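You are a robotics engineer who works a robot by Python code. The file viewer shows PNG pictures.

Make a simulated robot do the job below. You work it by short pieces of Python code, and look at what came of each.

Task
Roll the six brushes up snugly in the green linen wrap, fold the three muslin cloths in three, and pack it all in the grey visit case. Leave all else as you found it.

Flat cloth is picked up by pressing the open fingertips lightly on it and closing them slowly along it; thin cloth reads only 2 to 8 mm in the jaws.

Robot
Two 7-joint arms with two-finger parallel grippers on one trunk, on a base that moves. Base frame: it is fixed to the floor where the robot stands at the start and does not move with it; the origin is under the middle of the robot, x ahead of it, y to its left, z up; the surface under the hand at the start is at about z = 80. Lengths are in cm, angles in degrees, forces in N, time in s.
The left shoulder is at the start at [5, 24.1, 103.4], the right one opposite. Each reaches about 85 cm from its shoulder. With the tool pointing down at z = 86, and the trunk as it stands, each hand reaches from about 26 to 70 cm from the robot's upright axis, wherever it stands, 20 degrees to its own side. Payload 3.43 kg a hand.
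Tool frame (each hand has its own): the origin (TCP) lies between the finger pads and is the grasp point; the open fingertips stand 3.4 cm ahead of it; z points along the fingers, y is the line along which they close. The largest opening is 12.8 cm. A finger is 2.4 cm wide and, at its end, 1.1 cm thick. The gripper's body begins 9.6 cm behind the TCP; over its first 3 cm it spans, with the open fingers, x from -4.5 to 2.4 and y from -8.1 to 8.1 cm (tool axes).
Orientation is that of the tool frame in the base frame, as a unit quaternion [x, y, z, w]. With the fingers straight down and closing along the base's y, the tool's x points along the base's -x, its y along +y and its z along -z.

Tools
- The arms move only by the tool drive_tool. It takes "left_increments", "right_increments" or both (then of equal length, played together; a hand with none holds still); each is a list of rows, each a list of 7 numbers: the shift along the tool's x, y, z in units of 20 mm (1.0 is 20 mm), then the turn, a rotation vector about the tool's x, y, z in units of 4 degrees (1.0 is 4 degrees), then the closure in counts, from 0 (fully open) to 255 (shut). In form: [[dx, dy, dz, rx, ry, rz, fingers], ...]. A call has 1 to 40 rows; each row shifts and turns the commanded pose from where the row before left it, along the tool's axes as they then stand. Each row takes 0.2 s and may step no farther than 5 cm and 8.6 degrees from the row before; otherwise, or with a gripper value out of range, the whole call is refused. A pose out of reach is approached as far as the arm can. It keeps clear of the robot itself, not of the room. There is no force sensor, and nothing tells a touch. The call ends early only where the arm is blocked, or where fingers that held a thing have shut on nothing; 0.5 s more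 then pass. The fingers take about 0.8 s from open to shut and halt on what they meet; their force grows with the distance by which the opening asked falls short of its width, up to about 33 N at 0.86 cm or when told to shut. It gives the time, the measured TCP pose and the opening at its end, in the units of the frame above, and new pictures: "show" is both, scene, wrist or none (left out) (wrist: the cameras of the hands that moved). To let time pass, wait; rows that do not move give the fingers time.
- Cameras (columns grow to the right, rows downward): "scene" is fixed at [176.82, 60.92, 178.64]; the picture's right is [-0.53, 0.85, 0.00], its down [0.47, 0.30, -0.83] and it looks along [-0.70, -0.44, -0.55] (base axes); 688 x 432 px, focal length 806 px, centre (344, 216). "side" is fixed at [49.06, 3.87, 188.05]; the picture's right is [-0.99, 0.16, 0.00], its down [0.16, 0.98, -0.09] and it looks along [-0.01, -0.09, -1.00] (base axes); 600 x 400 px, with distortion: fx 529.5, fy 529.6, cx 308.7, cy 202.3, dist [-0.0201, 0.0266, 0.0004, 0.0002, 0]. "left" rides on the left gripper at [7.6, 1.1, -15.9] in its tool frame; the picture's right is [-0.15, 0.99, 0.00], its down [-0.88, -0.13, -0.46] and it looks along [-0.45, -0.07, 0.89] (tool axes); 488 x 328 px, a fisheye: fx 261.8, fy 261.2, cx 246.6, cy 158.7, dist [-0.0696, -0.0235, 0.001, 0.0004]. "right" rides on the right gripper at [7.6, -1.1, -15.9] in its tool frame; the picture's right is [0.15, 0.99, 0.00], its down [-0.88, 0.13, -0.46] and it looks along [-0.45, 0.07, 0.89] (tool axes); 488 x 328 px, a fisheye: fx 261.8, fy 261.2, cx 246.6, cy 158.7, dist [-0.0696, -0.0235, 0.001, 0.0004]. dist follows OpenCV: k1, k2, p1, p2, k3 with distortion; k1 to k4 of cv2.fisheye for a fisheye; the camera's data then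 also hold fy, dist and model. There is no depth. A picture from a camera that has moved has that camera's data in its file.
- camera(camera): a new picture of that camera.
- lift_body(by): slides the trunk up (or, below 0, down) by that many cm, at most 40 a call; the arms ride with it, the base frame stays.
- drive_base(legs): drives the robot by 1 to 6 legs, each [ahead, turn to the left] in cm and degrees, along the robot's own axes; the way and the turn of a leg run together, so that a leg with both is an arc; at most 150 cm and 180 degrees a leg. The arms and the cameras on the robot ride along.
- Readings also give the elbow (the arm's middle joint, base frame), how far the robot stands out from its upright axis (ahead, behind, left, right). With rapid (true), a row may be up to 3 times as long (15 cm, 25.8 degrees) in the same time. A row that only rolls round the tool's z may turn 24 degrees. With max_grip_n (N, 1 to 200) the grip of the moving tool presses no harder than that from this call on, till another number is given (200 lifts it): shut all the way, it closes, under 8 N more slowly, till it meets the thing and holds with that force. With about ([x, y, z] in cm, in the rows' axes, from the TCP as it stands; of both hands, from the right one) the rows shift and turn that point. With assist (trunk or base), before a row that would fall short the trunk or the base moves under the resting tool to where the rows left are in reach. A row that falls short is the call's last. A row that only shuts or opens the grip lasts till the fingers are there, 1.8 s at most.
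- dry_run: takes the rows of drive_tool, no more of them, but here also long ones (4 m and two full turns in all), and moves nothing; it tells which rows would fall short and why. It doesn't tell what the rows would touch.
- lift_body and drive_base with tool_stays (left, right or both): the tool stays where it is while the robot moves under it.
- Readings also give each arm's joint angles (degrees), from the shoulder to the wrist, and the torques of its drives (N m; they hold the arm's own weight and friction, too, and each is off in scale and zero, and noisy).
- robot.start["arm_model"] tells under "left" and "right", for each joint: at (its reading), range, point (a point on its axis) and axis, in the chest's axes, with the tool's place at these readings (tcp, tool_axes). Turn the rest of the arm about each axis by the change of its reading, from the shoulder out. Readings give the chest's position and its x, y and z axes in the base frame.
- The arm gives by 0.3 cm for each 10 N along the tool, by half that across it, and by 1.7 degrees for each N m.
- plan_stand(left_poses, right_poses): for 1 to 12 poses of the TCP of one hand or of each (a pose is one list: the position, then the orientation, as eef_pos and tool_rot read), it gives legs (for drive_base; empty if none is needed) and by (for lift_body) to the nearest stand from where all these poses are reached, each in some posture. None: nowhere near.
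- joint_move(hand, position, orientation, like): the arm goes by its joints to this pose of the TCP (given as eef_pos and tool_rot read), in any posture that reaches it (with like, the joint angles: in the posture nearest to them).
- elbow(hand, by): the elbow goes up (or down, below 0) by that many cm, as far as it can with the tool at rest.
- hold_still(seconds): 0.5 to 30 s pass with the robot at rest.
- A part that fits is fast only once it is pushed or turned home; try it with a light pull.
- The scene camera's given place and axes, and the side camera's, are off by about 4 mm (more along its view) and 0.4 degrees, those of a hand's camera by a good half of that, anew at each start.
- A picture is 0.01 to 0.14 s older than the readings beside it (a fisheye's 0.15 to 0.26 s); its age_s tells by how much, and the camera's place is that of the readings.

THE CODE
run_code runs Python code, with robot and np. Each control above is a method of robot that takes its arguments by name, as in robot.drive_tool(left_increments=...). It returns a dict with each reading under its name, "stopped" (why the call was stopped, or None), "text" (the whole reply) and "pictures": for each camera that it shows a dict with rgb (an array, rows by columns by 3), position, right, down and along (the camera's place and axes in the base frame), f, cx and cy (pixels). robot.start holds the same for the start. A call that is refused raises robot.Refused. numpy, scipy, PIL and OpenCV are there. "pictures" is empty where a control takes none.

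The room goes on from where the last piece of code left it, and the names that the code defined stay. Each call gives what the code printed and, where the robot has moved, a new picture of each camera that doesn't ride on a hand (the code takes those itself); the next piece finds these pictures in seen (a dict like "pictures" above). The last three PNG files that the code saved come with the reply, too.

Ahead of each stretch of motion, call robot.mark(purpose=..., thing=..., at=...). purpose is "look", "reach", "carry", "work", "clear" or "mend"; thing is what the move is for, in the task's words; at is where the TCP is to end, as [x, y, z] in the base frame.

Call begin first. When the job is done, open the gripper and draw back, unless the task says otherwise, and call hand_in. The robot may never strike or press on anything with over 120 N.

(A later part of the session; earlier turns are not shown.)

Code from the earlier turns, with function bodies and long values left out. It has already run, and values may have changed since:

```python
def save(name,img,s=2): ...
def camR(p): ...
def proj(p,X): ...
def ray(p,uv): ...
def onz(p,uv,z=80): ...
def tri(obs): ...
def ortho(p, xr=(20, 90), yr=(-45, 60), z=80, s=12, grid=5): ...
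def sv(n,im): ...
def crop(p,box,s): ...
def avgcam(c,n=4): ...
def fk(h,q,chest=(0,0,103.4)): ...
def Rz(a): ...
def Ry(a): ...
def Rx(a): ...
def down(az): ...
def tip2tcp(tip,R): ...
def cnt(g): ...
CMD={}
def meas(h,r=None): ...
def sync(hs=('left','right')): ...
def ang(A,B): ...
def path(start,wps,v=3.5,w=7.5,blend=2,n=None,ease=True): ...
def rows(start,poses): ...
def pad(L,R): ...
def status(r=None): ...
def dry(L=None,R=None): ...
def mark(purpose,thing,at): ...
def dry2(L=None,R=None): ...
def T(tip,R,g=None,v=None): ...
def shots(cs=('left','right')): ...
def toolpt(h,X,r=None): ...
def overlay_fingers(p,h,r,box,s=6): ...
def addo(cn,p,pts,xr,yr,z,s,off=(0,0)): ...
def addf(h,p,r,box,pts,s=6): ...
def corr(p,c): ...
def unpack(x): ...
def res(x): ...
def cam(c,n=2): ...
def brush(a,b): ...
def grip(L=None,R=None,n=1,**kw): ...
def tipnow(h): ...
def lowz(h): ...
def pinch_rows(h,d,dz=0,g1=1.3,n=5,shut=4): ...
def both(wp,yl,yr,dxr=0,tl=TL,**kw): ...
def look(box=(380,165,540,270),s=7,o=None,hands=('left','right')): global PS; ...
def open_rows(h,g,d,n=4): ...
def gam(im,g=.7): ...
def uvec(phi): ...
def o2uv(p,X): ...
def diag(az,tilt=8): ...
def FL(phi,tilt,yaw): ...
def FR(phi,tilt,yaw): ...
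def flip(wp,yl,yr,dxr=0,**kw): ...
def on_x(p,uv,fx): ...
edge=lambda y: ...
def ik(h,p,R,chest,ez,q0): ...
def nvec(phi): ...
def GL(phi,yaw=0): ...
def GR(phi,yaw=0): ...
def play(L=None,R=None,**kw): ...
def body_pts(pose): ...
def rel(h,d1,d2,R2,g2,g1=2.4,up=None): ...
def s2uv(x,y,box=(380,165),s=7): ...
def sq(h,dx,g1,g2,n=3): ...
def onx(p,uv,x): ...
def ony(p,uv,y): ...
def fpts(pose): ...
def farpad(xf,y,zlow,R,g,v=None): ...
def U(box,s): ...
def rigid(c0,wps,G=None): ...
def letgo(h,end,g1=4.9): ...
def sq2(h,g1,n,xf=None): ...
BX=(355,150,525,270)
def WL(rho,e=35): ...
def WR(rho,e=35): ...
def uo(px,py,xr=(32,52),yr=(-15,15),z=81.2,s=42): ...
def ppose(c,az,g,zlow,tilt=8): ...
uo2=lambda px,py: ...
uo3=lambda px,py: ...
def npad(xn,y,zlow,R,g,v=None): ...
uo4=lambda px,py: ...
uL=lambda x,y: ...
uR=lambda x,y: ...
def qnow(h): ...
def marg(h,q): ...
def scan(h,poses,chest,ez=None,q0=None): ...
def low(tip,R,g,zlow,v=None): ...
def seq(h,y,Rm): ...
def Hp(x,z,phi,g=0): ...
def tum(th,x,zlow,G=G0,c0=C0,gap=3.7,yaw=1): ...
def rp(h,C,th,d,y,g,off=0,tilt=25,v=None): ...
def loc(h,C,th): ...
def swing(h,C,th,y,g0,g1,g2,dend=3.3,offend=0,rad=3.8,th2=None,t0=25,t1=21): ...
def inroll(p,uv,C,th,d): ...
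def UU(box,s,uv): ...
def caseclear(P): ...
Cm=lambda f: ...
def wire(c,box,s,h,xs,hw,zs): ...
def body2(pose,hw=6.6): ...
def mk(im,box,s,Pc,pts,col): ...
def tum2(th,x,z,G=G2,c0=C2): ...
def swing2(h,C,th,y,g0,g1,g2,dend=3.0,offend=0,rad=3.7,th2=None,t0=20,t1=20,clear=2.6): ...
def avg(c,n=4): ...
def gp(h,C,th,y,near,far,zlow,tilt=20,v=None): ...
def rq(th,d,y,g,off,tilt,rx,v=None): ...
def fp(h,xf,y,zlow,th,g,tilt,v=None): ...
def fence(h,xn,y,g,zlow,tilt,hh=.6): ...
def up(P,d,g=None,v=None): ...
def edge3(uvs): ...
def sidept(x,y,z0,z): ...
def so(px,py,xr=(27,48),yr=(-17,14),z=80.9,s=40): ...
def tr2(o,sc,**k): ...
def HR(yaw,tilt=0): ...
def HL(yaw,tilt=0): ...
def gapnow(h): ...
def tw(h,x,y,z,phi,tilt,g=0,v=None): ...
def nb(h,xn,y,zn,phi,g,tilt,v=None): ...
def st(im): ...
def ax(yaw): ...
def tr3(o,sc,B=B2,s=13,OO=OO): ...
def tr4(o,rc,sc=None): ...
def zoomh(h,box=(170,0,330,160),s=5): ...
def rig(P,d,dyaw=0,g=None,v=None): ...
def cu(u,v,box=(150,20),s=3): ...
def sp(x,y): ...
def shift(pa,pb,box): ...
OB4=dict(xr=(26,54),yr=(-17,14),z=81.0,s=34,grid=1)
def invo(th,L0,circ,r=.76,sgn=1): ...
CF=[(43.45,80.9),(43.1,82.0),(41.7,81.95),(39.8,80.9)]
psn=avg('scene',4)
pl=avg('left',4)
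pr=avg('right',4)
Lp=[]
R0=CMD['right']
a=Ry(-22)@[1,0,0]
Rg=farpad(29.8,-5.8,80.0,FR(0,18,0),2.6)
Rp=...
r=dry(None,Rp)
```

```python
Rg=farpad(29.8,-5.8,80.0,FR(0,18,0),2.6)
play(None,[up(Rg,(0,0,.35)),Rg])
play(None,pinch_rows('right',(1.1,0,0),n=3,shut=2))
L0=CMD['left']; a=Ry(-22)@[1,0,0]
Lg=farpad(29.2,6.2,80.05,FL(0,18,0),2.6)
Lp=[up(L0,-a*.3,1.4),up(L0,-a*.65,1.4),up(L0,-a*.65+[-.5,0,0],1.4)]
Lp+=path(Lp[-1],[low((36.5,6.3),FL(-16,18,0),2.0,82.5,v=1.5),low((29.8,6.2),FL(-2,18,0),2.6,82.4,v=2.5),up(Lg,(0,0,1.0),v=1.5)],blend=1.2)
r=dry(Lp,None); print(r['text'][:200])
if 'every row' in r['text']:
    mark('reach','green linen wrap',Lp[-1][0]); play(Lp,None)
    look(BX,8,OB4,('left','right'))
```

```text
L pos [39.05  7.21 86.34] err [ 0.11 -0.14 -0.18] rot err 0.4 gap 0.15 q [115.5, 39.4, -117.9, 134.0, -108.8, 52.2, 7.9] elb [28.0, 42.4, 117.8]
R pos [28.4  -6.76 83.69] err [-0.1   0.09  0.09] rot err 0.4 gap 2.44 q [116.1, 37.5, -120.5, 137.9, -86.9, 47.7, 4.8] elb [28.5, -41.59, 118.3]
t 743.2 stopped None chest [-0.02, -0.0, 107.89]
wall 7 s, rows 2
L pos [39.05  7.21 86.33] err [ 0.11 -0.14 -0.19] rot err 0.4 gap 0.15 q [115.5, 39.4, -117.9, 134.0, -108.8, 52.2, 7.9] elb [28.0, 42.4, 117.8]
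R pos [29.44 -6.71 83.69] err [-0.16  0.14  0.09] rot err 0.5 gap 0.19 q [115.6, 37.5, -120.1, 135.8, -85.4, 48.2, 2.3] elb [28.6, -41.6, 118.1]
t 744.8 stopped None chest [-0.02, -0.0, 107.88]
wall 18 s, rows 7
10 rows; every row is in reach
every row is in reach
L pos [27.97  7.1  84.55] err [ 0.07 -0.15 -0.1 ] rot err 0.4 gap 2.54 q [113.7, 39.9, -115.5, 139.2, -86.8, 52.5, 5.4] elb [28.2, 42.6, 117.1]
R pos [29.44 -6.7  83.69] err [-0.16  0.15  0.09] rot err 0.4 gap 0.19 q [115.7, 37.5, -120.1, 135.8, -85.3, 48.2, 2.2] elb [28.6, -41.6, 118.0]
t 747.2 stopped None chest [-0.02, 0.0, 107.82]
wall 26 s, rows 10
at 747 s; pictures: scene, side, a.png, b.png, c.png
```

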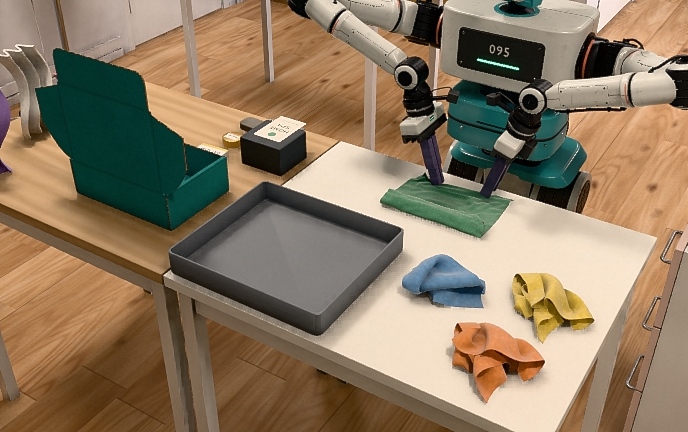

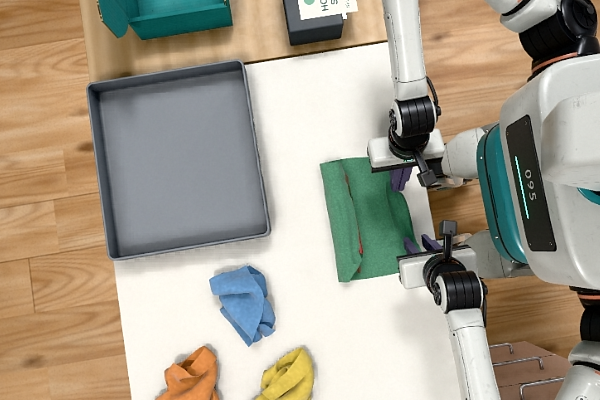

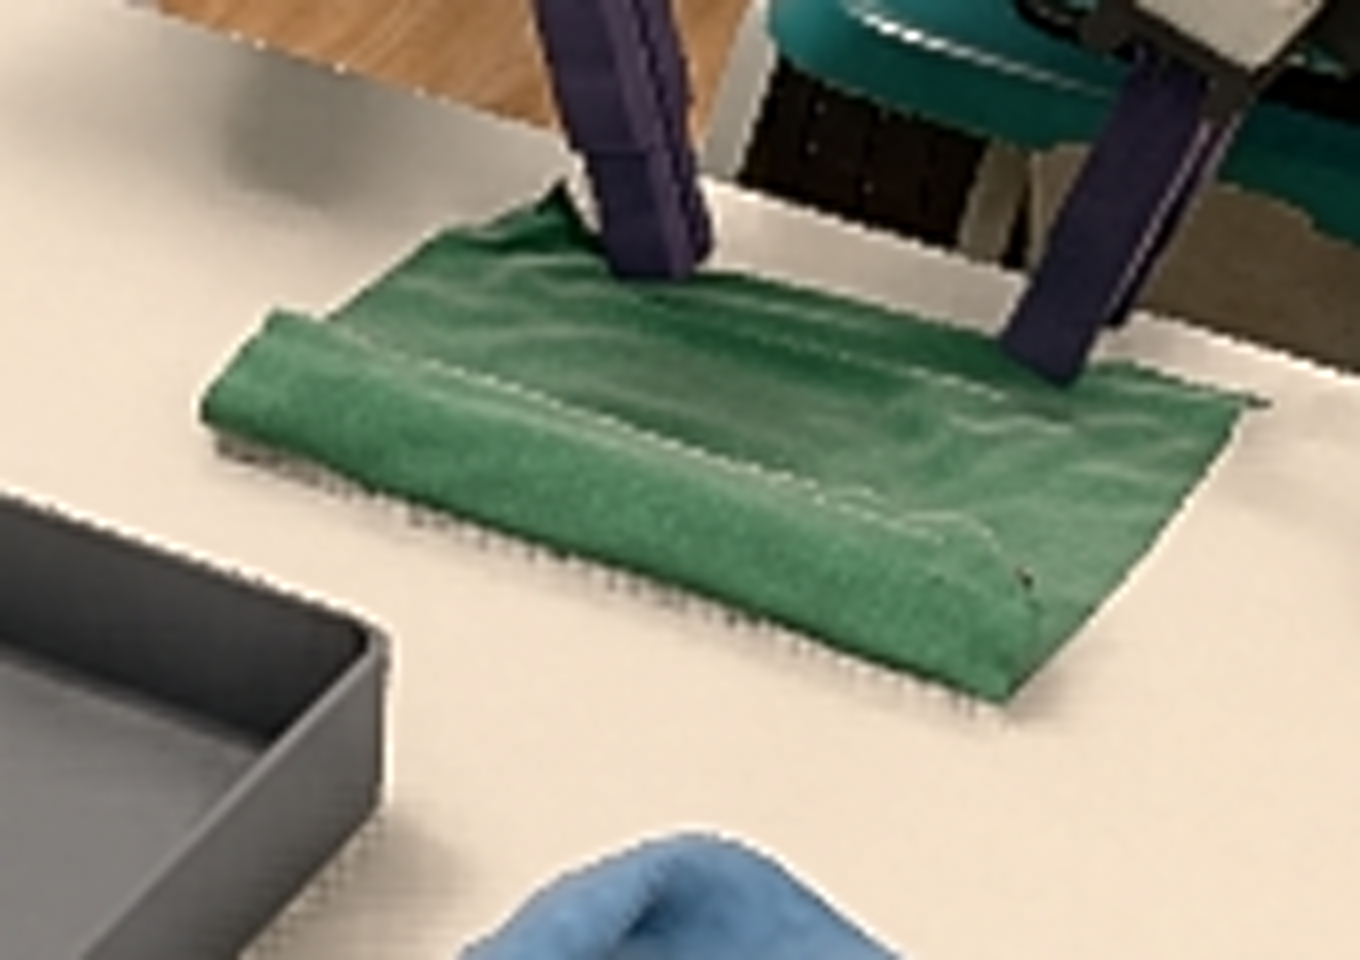

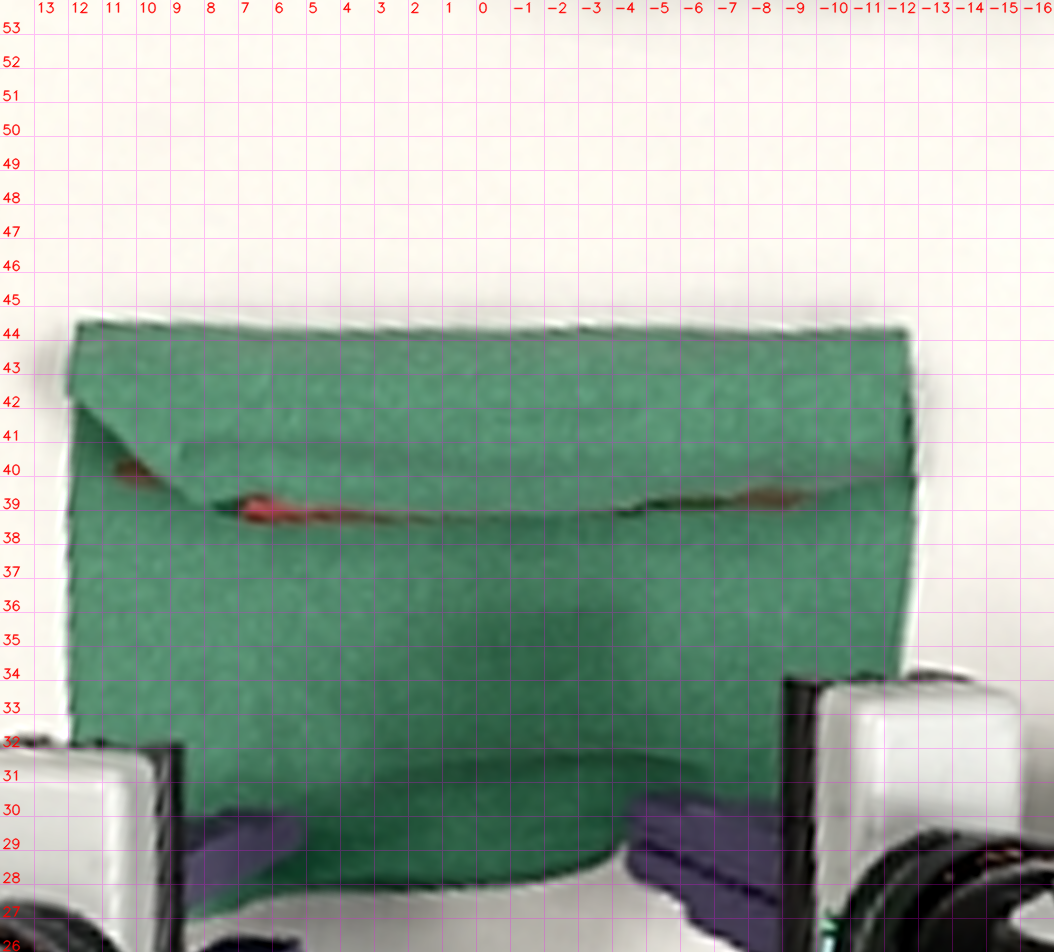

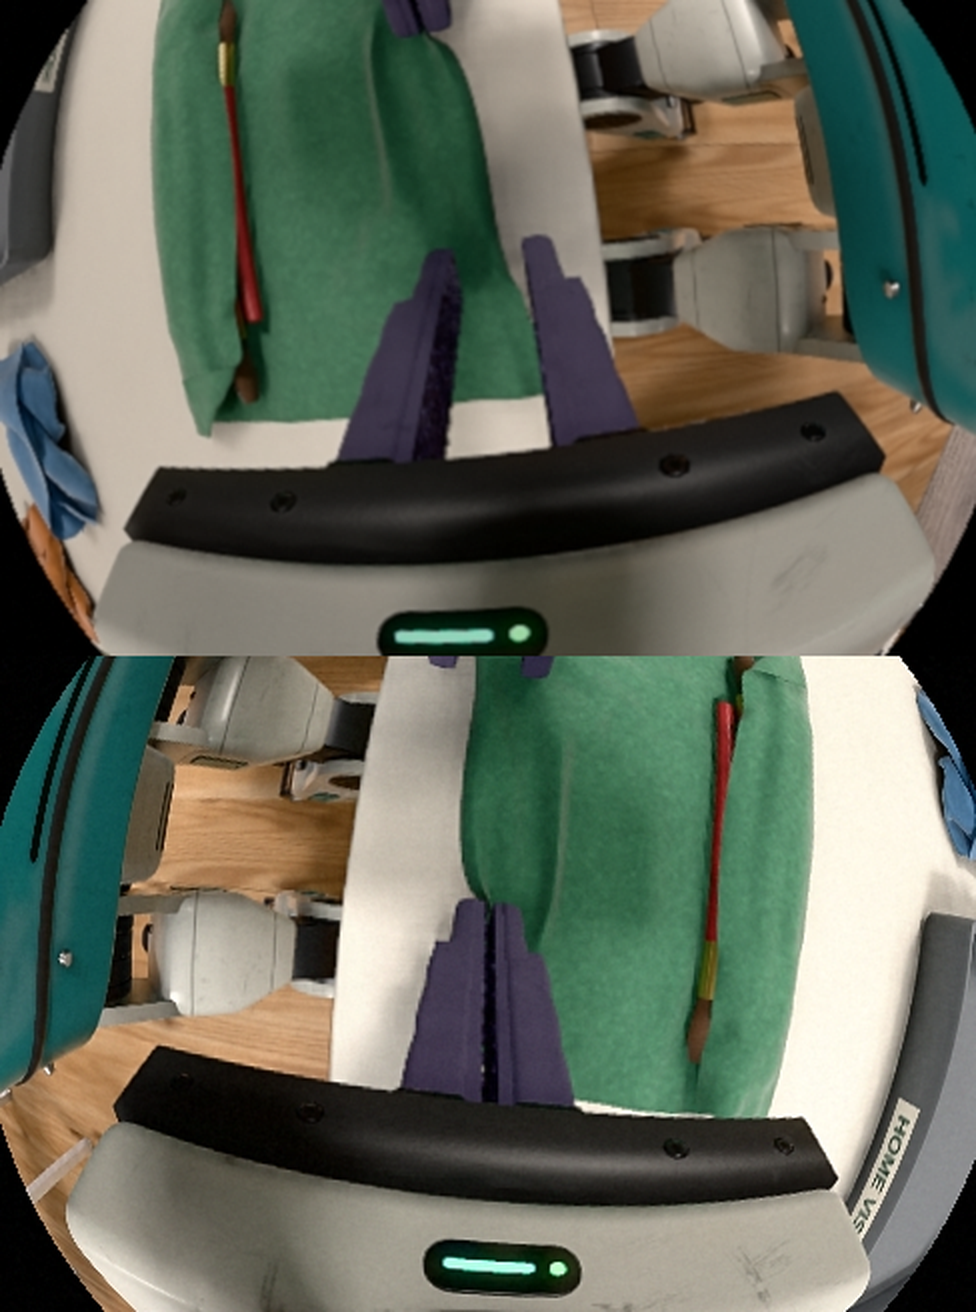

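```python
CN=[(39.6,80.9),(41.5,82.0),(42.85,82.05),(43.35,80.9)]
R0=CMD['right']
Lg=farpad(29.1,6.2,80.05,FL(0,18,0),2.6)
Lp=[up(Lg,(0,0,.3)),Lg,up(Lg,(.2,0,0),2.2),up(Lg,(.45,0,0),1.75),up(Lg,(.7,0,0),1.3),up(Lg,(1.05,0,0),0),up(Lg,(1.1,0,0),0),up(Lg,(1.1,0,0),0)]
Rp=[R0]*len(Lp)
for th,phi in ((6,0),(16,1),(29,4),(43,8),(57,12),(70,16),(80,19),(86,21)):
    x,z=invo(th,11.0,CN,.82,-1); Lp.append(tw('left',x,6.2+.3*th/86,z+.45,phi,18))
    x,z=invo(th,10.45,CN,.82,-1); Rp.append(tw('right',x,-5.8-.3*th/86,z+.4,phi,18))
for a,b in list(zip(Lp,Rp))[7:]: print(np.round(a[0]+3.4*a[1][:,2],2),np.round(b[0]+3.4*b[1][:,2],2))
r=dry(Lp,Rp); print(r['text'][:200])
if 'every row' in r['text']:
    mark('work','green linen wrap',Lp[-1][0]); play(Lp,Rp)
    look(BX,8,OB4,('left','right'))
```

```text
[28.9   6.2  80.42] [29.6  -5.8  80.37]
[28.66  6.22 81.68] [29.21 -5.82 81.57]
[29.02  6.26 83.53] [29.55 -5.86 83.33]
[29.94  6.3  85.76] [30.43 -5.9  85.45]
[31.45  6.35 87.83] [31.85 -5.95 87.41]
[33.37  6.4  89.44] [33.67 -6.   88.93]
[35.41  6.44 90.46] [35.6  -6.04 89.9 ]
[37.08  6.48 90.91] [37.18 -6.08 90.32]
[38.1   6.5  91.04] [38.14 -6.1  90.44]
16 rows; every row is in reach
every row is in reach
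L pos [39.37  7.33 93.92] err [ 0.11 -0.22 -0.14] rot err 0.2 gap 0.19 q [110.3, 33.2, -104.7, 95.4, -46.2, 80.5, -30.8] elb [30.5, 39.5, 116.7]
R pos [39.28 -6.97 93.33] err [-0.02  0.18 -0.13] rot err 0.6 gap 0.19 q [111.2, 32.0, -107.1, 95.0, -44.7, 79.0, -31.9] elb [30.7, -38.9, 117.1]
t 750.9 stopped None chest [-0.02, -0.01, 107.81]
wall 42 s, rows 16
at 751 s; pictures: scene, side, a.png, b.png, c.png
```

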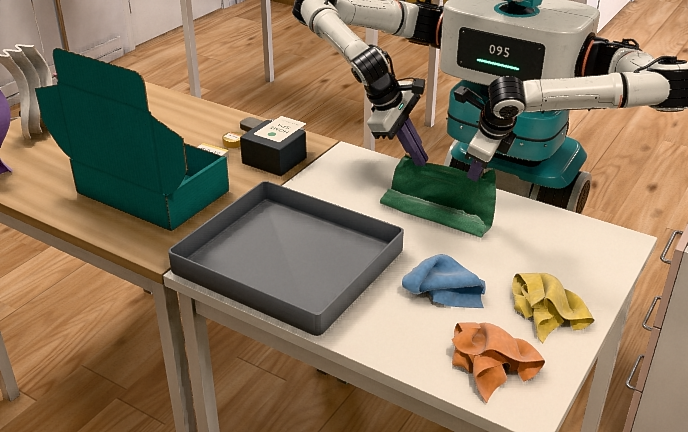

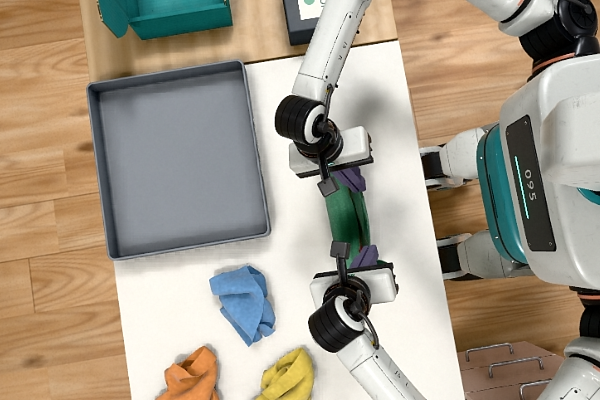

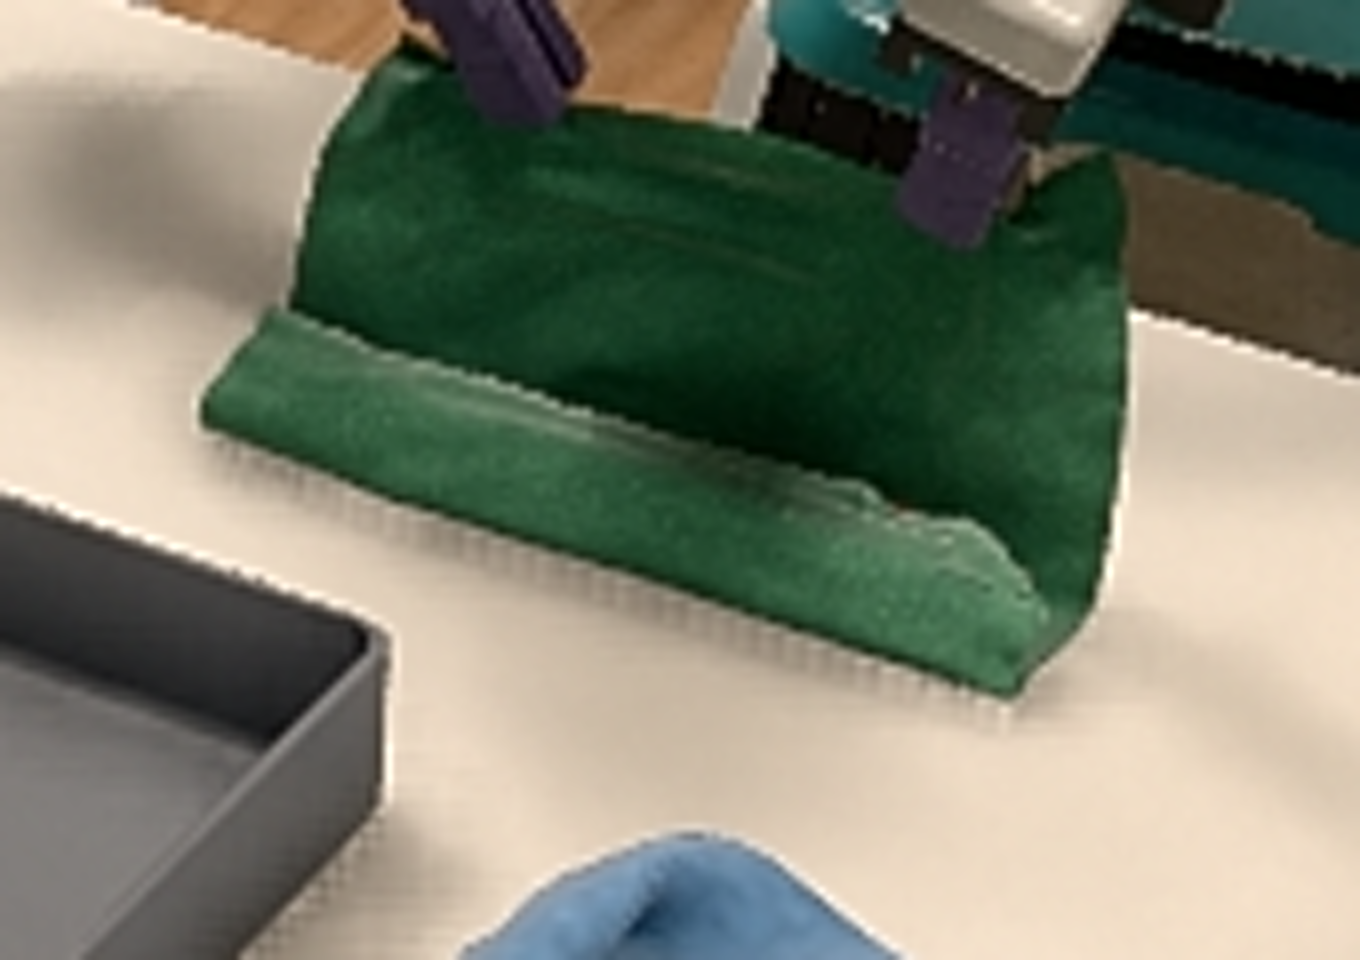

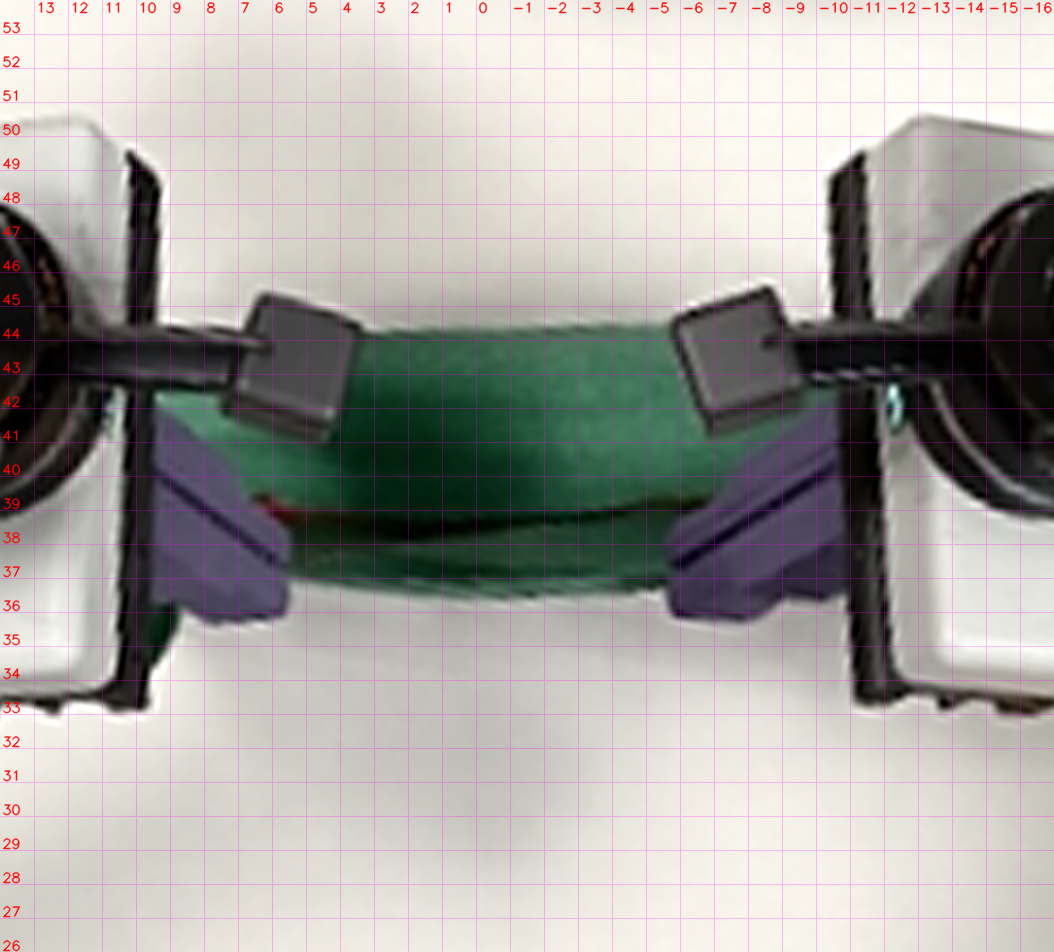

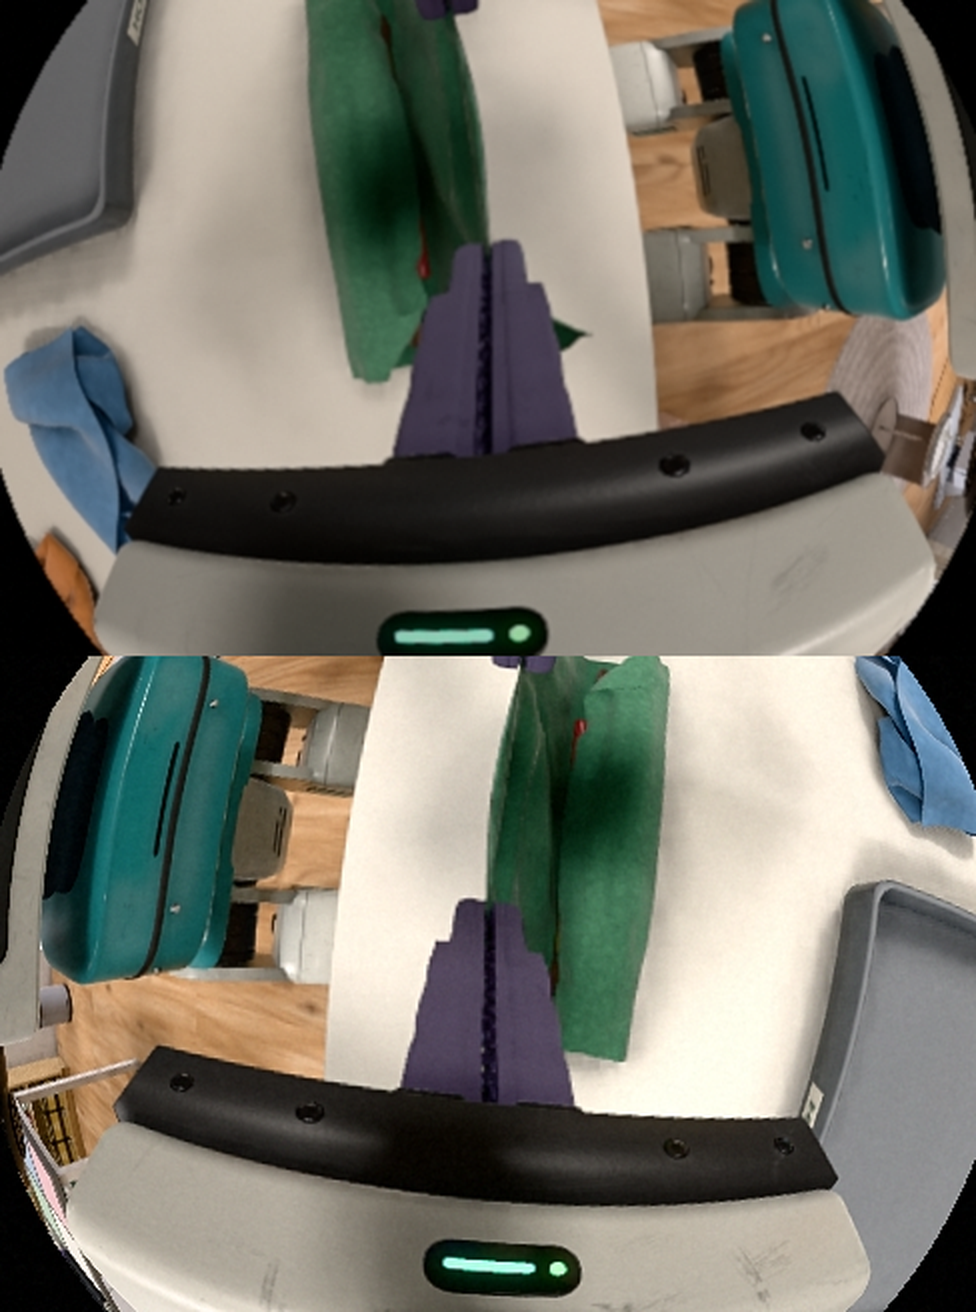

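```python
Lp=[];Rp=[]
for th,phi in ((93,23),(103,26),(115,29),(127,32),(139,35),(151,38),(162,40),(172,41),(180,41),(185,41)):
    x,z=invo(th,11.05,CN,.86,-1); Lp.append(tw('left',x,6.5,z+.4,phi,18))
    x,z=invo(th,10.55,CN,.86,-1); Rp.append(tw('right',x,-6.1,z+.35,phi,18))
for a,b in list(zip(Lp,Rp)): print(np.round(a[0]+3.4*a[1][:,2],2),np.round(b[0]+3.4*b[1][:,2],2),round(fpts(b)[:,2].min(),2))
r=dry(Lp,Rp); print(r['text'][:300],caseclear(Rp),caseclear(Lp))
if 'every row' in r['text'] and caseclear(Rp)>1.2:
    mark('work','green linen wrap',Lp[-1][0]); play(Lp,Rp)
    look(BX,8,OB4,('left','right'))
```

```text
[39.25  6.5  90.99] [39.22 -6.1  90.44] 89.67
[40.9   6.5  90.75] [40.79 -6.1  90.22] 89.4
[42.76  6.5  90.11] [42.55 -6.1  89.61] 88.75
[44.42  6.5  89.12] [44.12 -6.1  88.67] 87.77
[45.8   6.5  87.83] [45.42 -6.1  87.45] 86.52
[46.85  6.5  86.35] [46.41 -6.1  86.05] 85.08
[47.34  6.5  85.2 ] [46.87 -6.1  85.  ] 84.01
[47.59  6.5  84.12] [47.1  -6.1  84.01] 83.0
[47.65  6.5  83.31] [47.15 -6.1  83.26] 82.26
[47.63  6.5  82.89] [47.14 -6.1  82.89] 81.89
10 rows; every row is in reach
every row is in reach 1.98 99
L pos [49.85  7.38 85.07] err [ 0.09 -0.17 -0.27] rot err 0.3 gap 0.19 q [87.6, 1.7, -106.6, 22.5, -42.5, 111.6, -58.8] elb [36.0, 23.1, 106.0]
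R pos [49.14 -7.01 85.07] err [-0.12  0.14 -0.26] rot err 0.5 gap 0.19 q [88.9, 3.9, -109.5, 28.7, -38.7, 108.7, -57.0] elb [36.0, -24.4, 106.6]
t 753.6 stopped None chest [0.01, -0.01, 107.85]
wall 29 s, rows 10
at 754 s; pictures: scene, side, a.png, b.png, c.png
```

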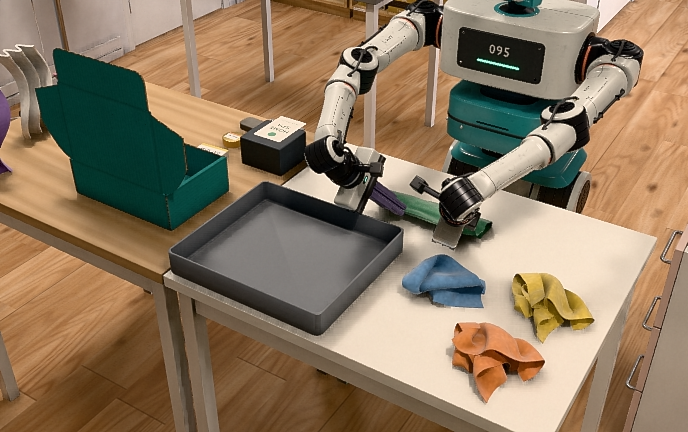

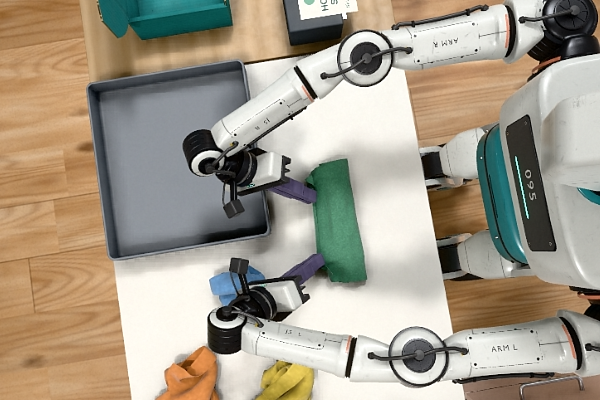

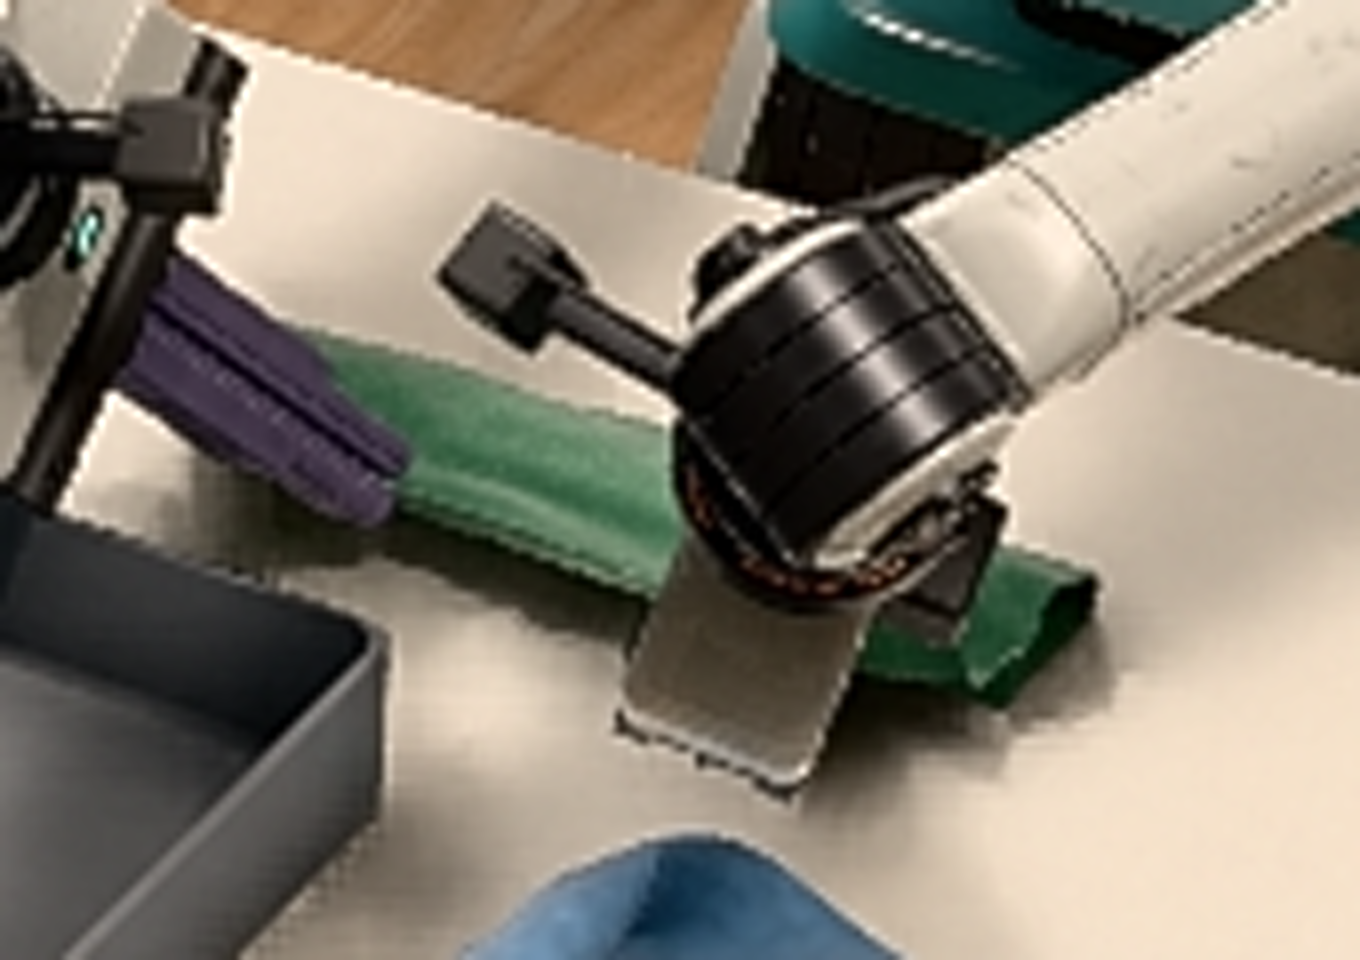

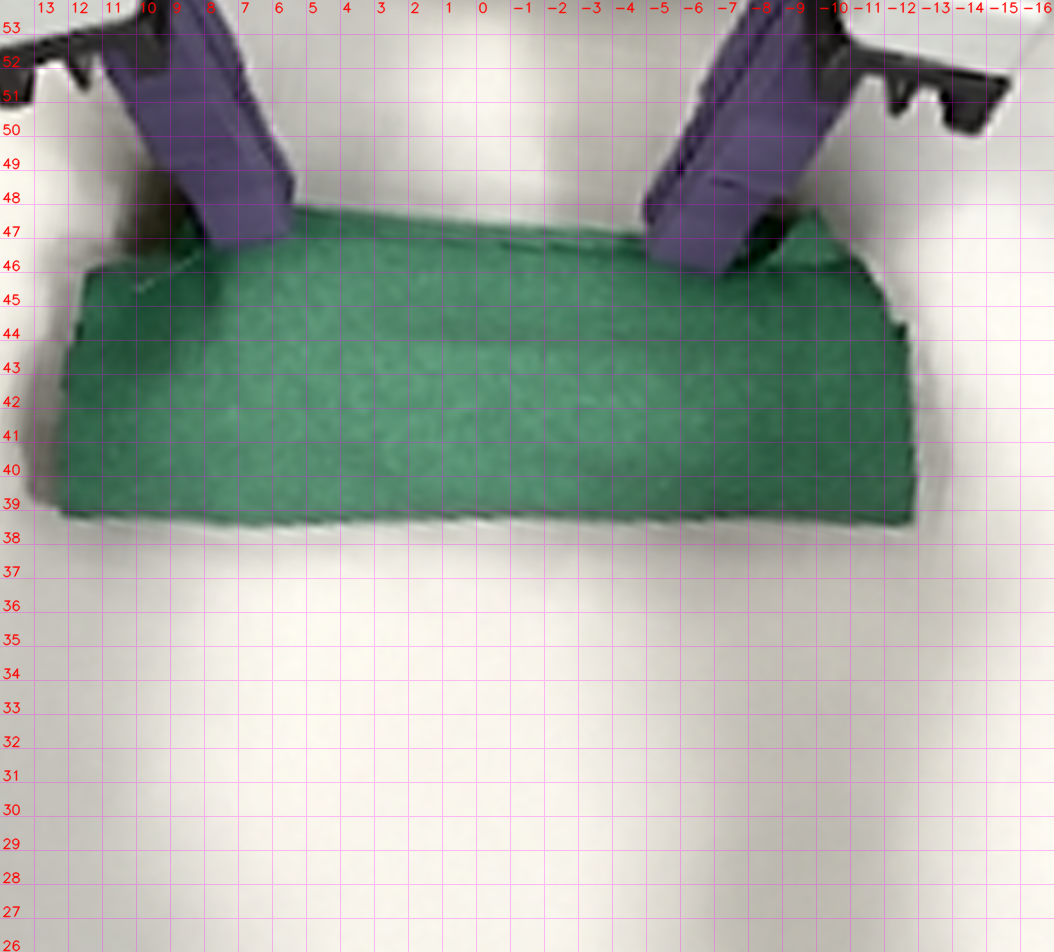

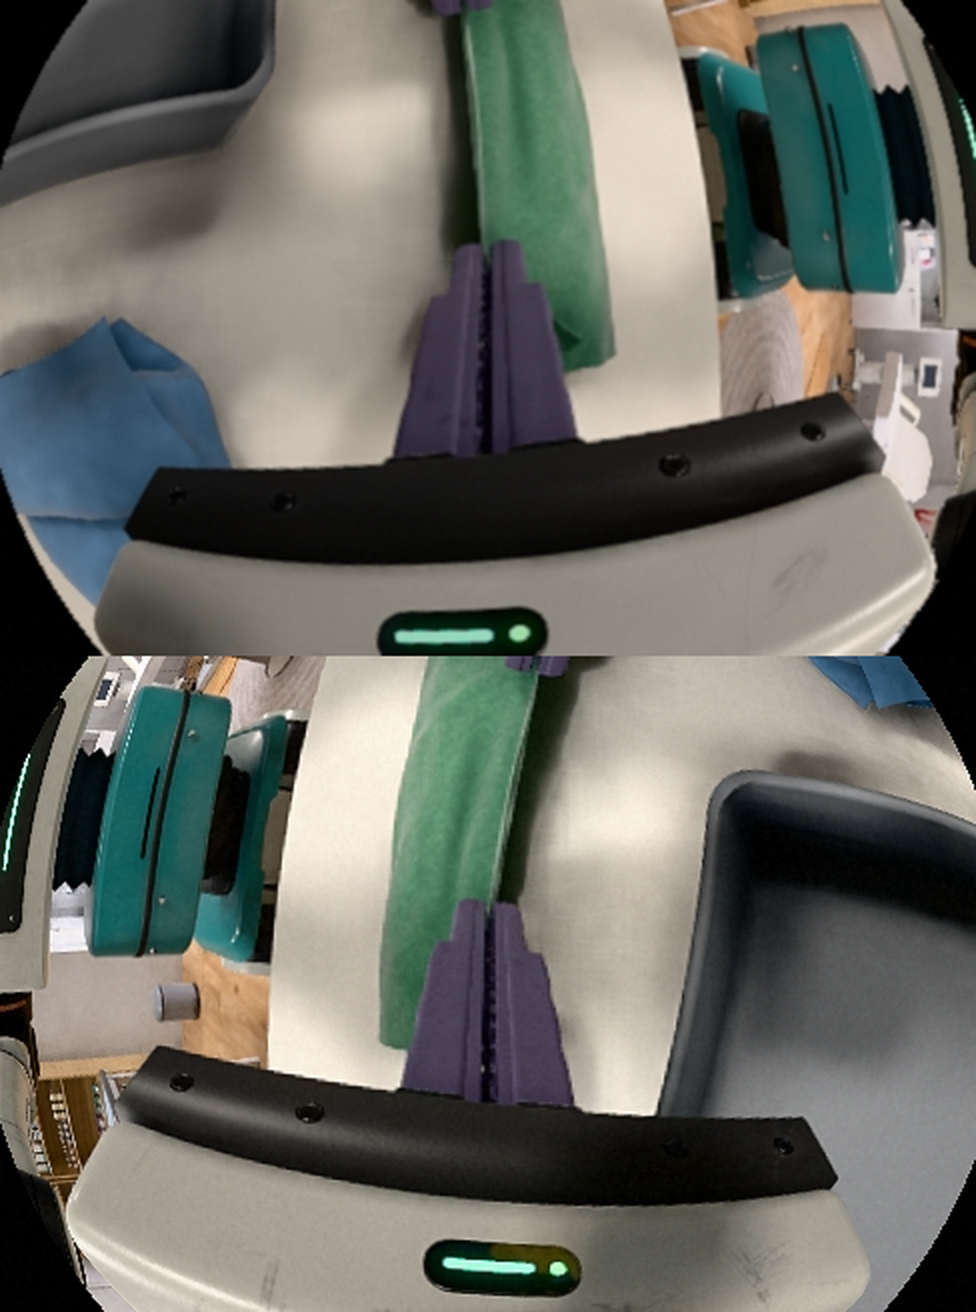

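```python
a=Ry(41)@[1,0,0]
P={}
for h,F,y in (('left',FL,5.2),('right',FR,-4.9)):
    C0=CMD[h]; t0=tipnow(h)
    p=[up(C0,a*.3,1.4),up(C0,a*.6+[0,0,-.1],1.4)]
    W=[T(t0+a*.6+[1.3,0,0],F(39,18,0),1.4,1.2),T((48.6,(t0[1]+y)/2,85.6),F(27,19,0),3.0,2.2),T((44.5,y,86.0),F(8,20,0),6.5,2.5),low((42.0,y),F(-2.5,20,0),8.0,83.4,2.0)]
    P[h]=p+path(p[-1],W,blend=1.3,n=11)
for a_,b in zip(P['left'],P['right']): print(np.round(a_[0]+3.4*a_[1][:,2],2),round(a_[2],1),round(fpts(a_)[:,2].min(),2),np.round(b[0]+3.4*b[1][:,2],2),round(fpts(b)[:,2].min(),2))
r=dry(P['left'],P['right']); print(r['text'][:300],caseclear(P['right']))
if 'every row' in r['text'] and caseclear(P['right'])>1.2:
    mark('reach','green linen wrap',P['left'][-1][0]); play(P['left'],P['right'])
    look(BX,8,OB4,('left','right'))
```

```text
[47.86  6.5  82.7 ] 1.4 81.24 [47.36 -6.1  82.69] 81.23
[48.09  6.5  82.4 ] 1.4 80.94 [47.59 -6.1  82.39] 80.93
[48.39  6.5  82.42] 1.4 80.97 [47.89 -6.1  82.42] 80.97
[49.04  6.46 82.66] 1.5 81.22 [48.56 -6.06 82.66] 81.21
[49.09  6.26 83.63] 2.0 82.13 [48.77 -5.87 83.65] 82.15
[48.69  5.98 84.94] 2.7 83.4 [48.56 -5.6  84.98] 83.44
[47.86  5.74 85.62] 3.6 84.09 [47.79 -5.39 85.63] 84.11
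[46.65  5.54 85.75] 4.7 84.31 [46.58 -5.21 85.75] 84.32
[45.43  5.35 85.88] 5.7 84.64 [45.37 -5.03 85.88] 84.65
[44.27  5.22 85.69] 6.6 84.74 [44.22 -4.92 85.67] 84.73
[43.21  5.2  84.97] 7.3 84.35 [43.17 -4.9  84.94] 84.33
[42.31  5.2  84.27] 7.8 83.76 [42.3  -4.9  84.26] 83.74
[42.    5.2  84.03] 8.0 83.4 [42.   -4.9  84.03] 83.4
13 rows; every row is in reach
every row is in reach 1.49
L pos [42.01  6.2  87.01] err [ 0.15 -0.16 -0.21] rot err 0.2 gap 8.11 q [123.1, 30.5, -127.7, 111.9, -60.2, 44.4, -28.8] elb [28.7, 38.5, 122.0]
R pos [41.79 -5.88 87.03] err [-0.07  0.18 -0.19] rot err 0.7 gap 7.88 q [115.4, 34.1, -118.0, 111.8, -68.1, 51.6, -23.4] elb [29.5, -40.1, 118.5]
t 757.6 stopped None chest [-0.0, -0.0, 107.95]
wall 22 s, rows 13
at 758 s; pictures: scene, side, a.png, b.png, c.png
```

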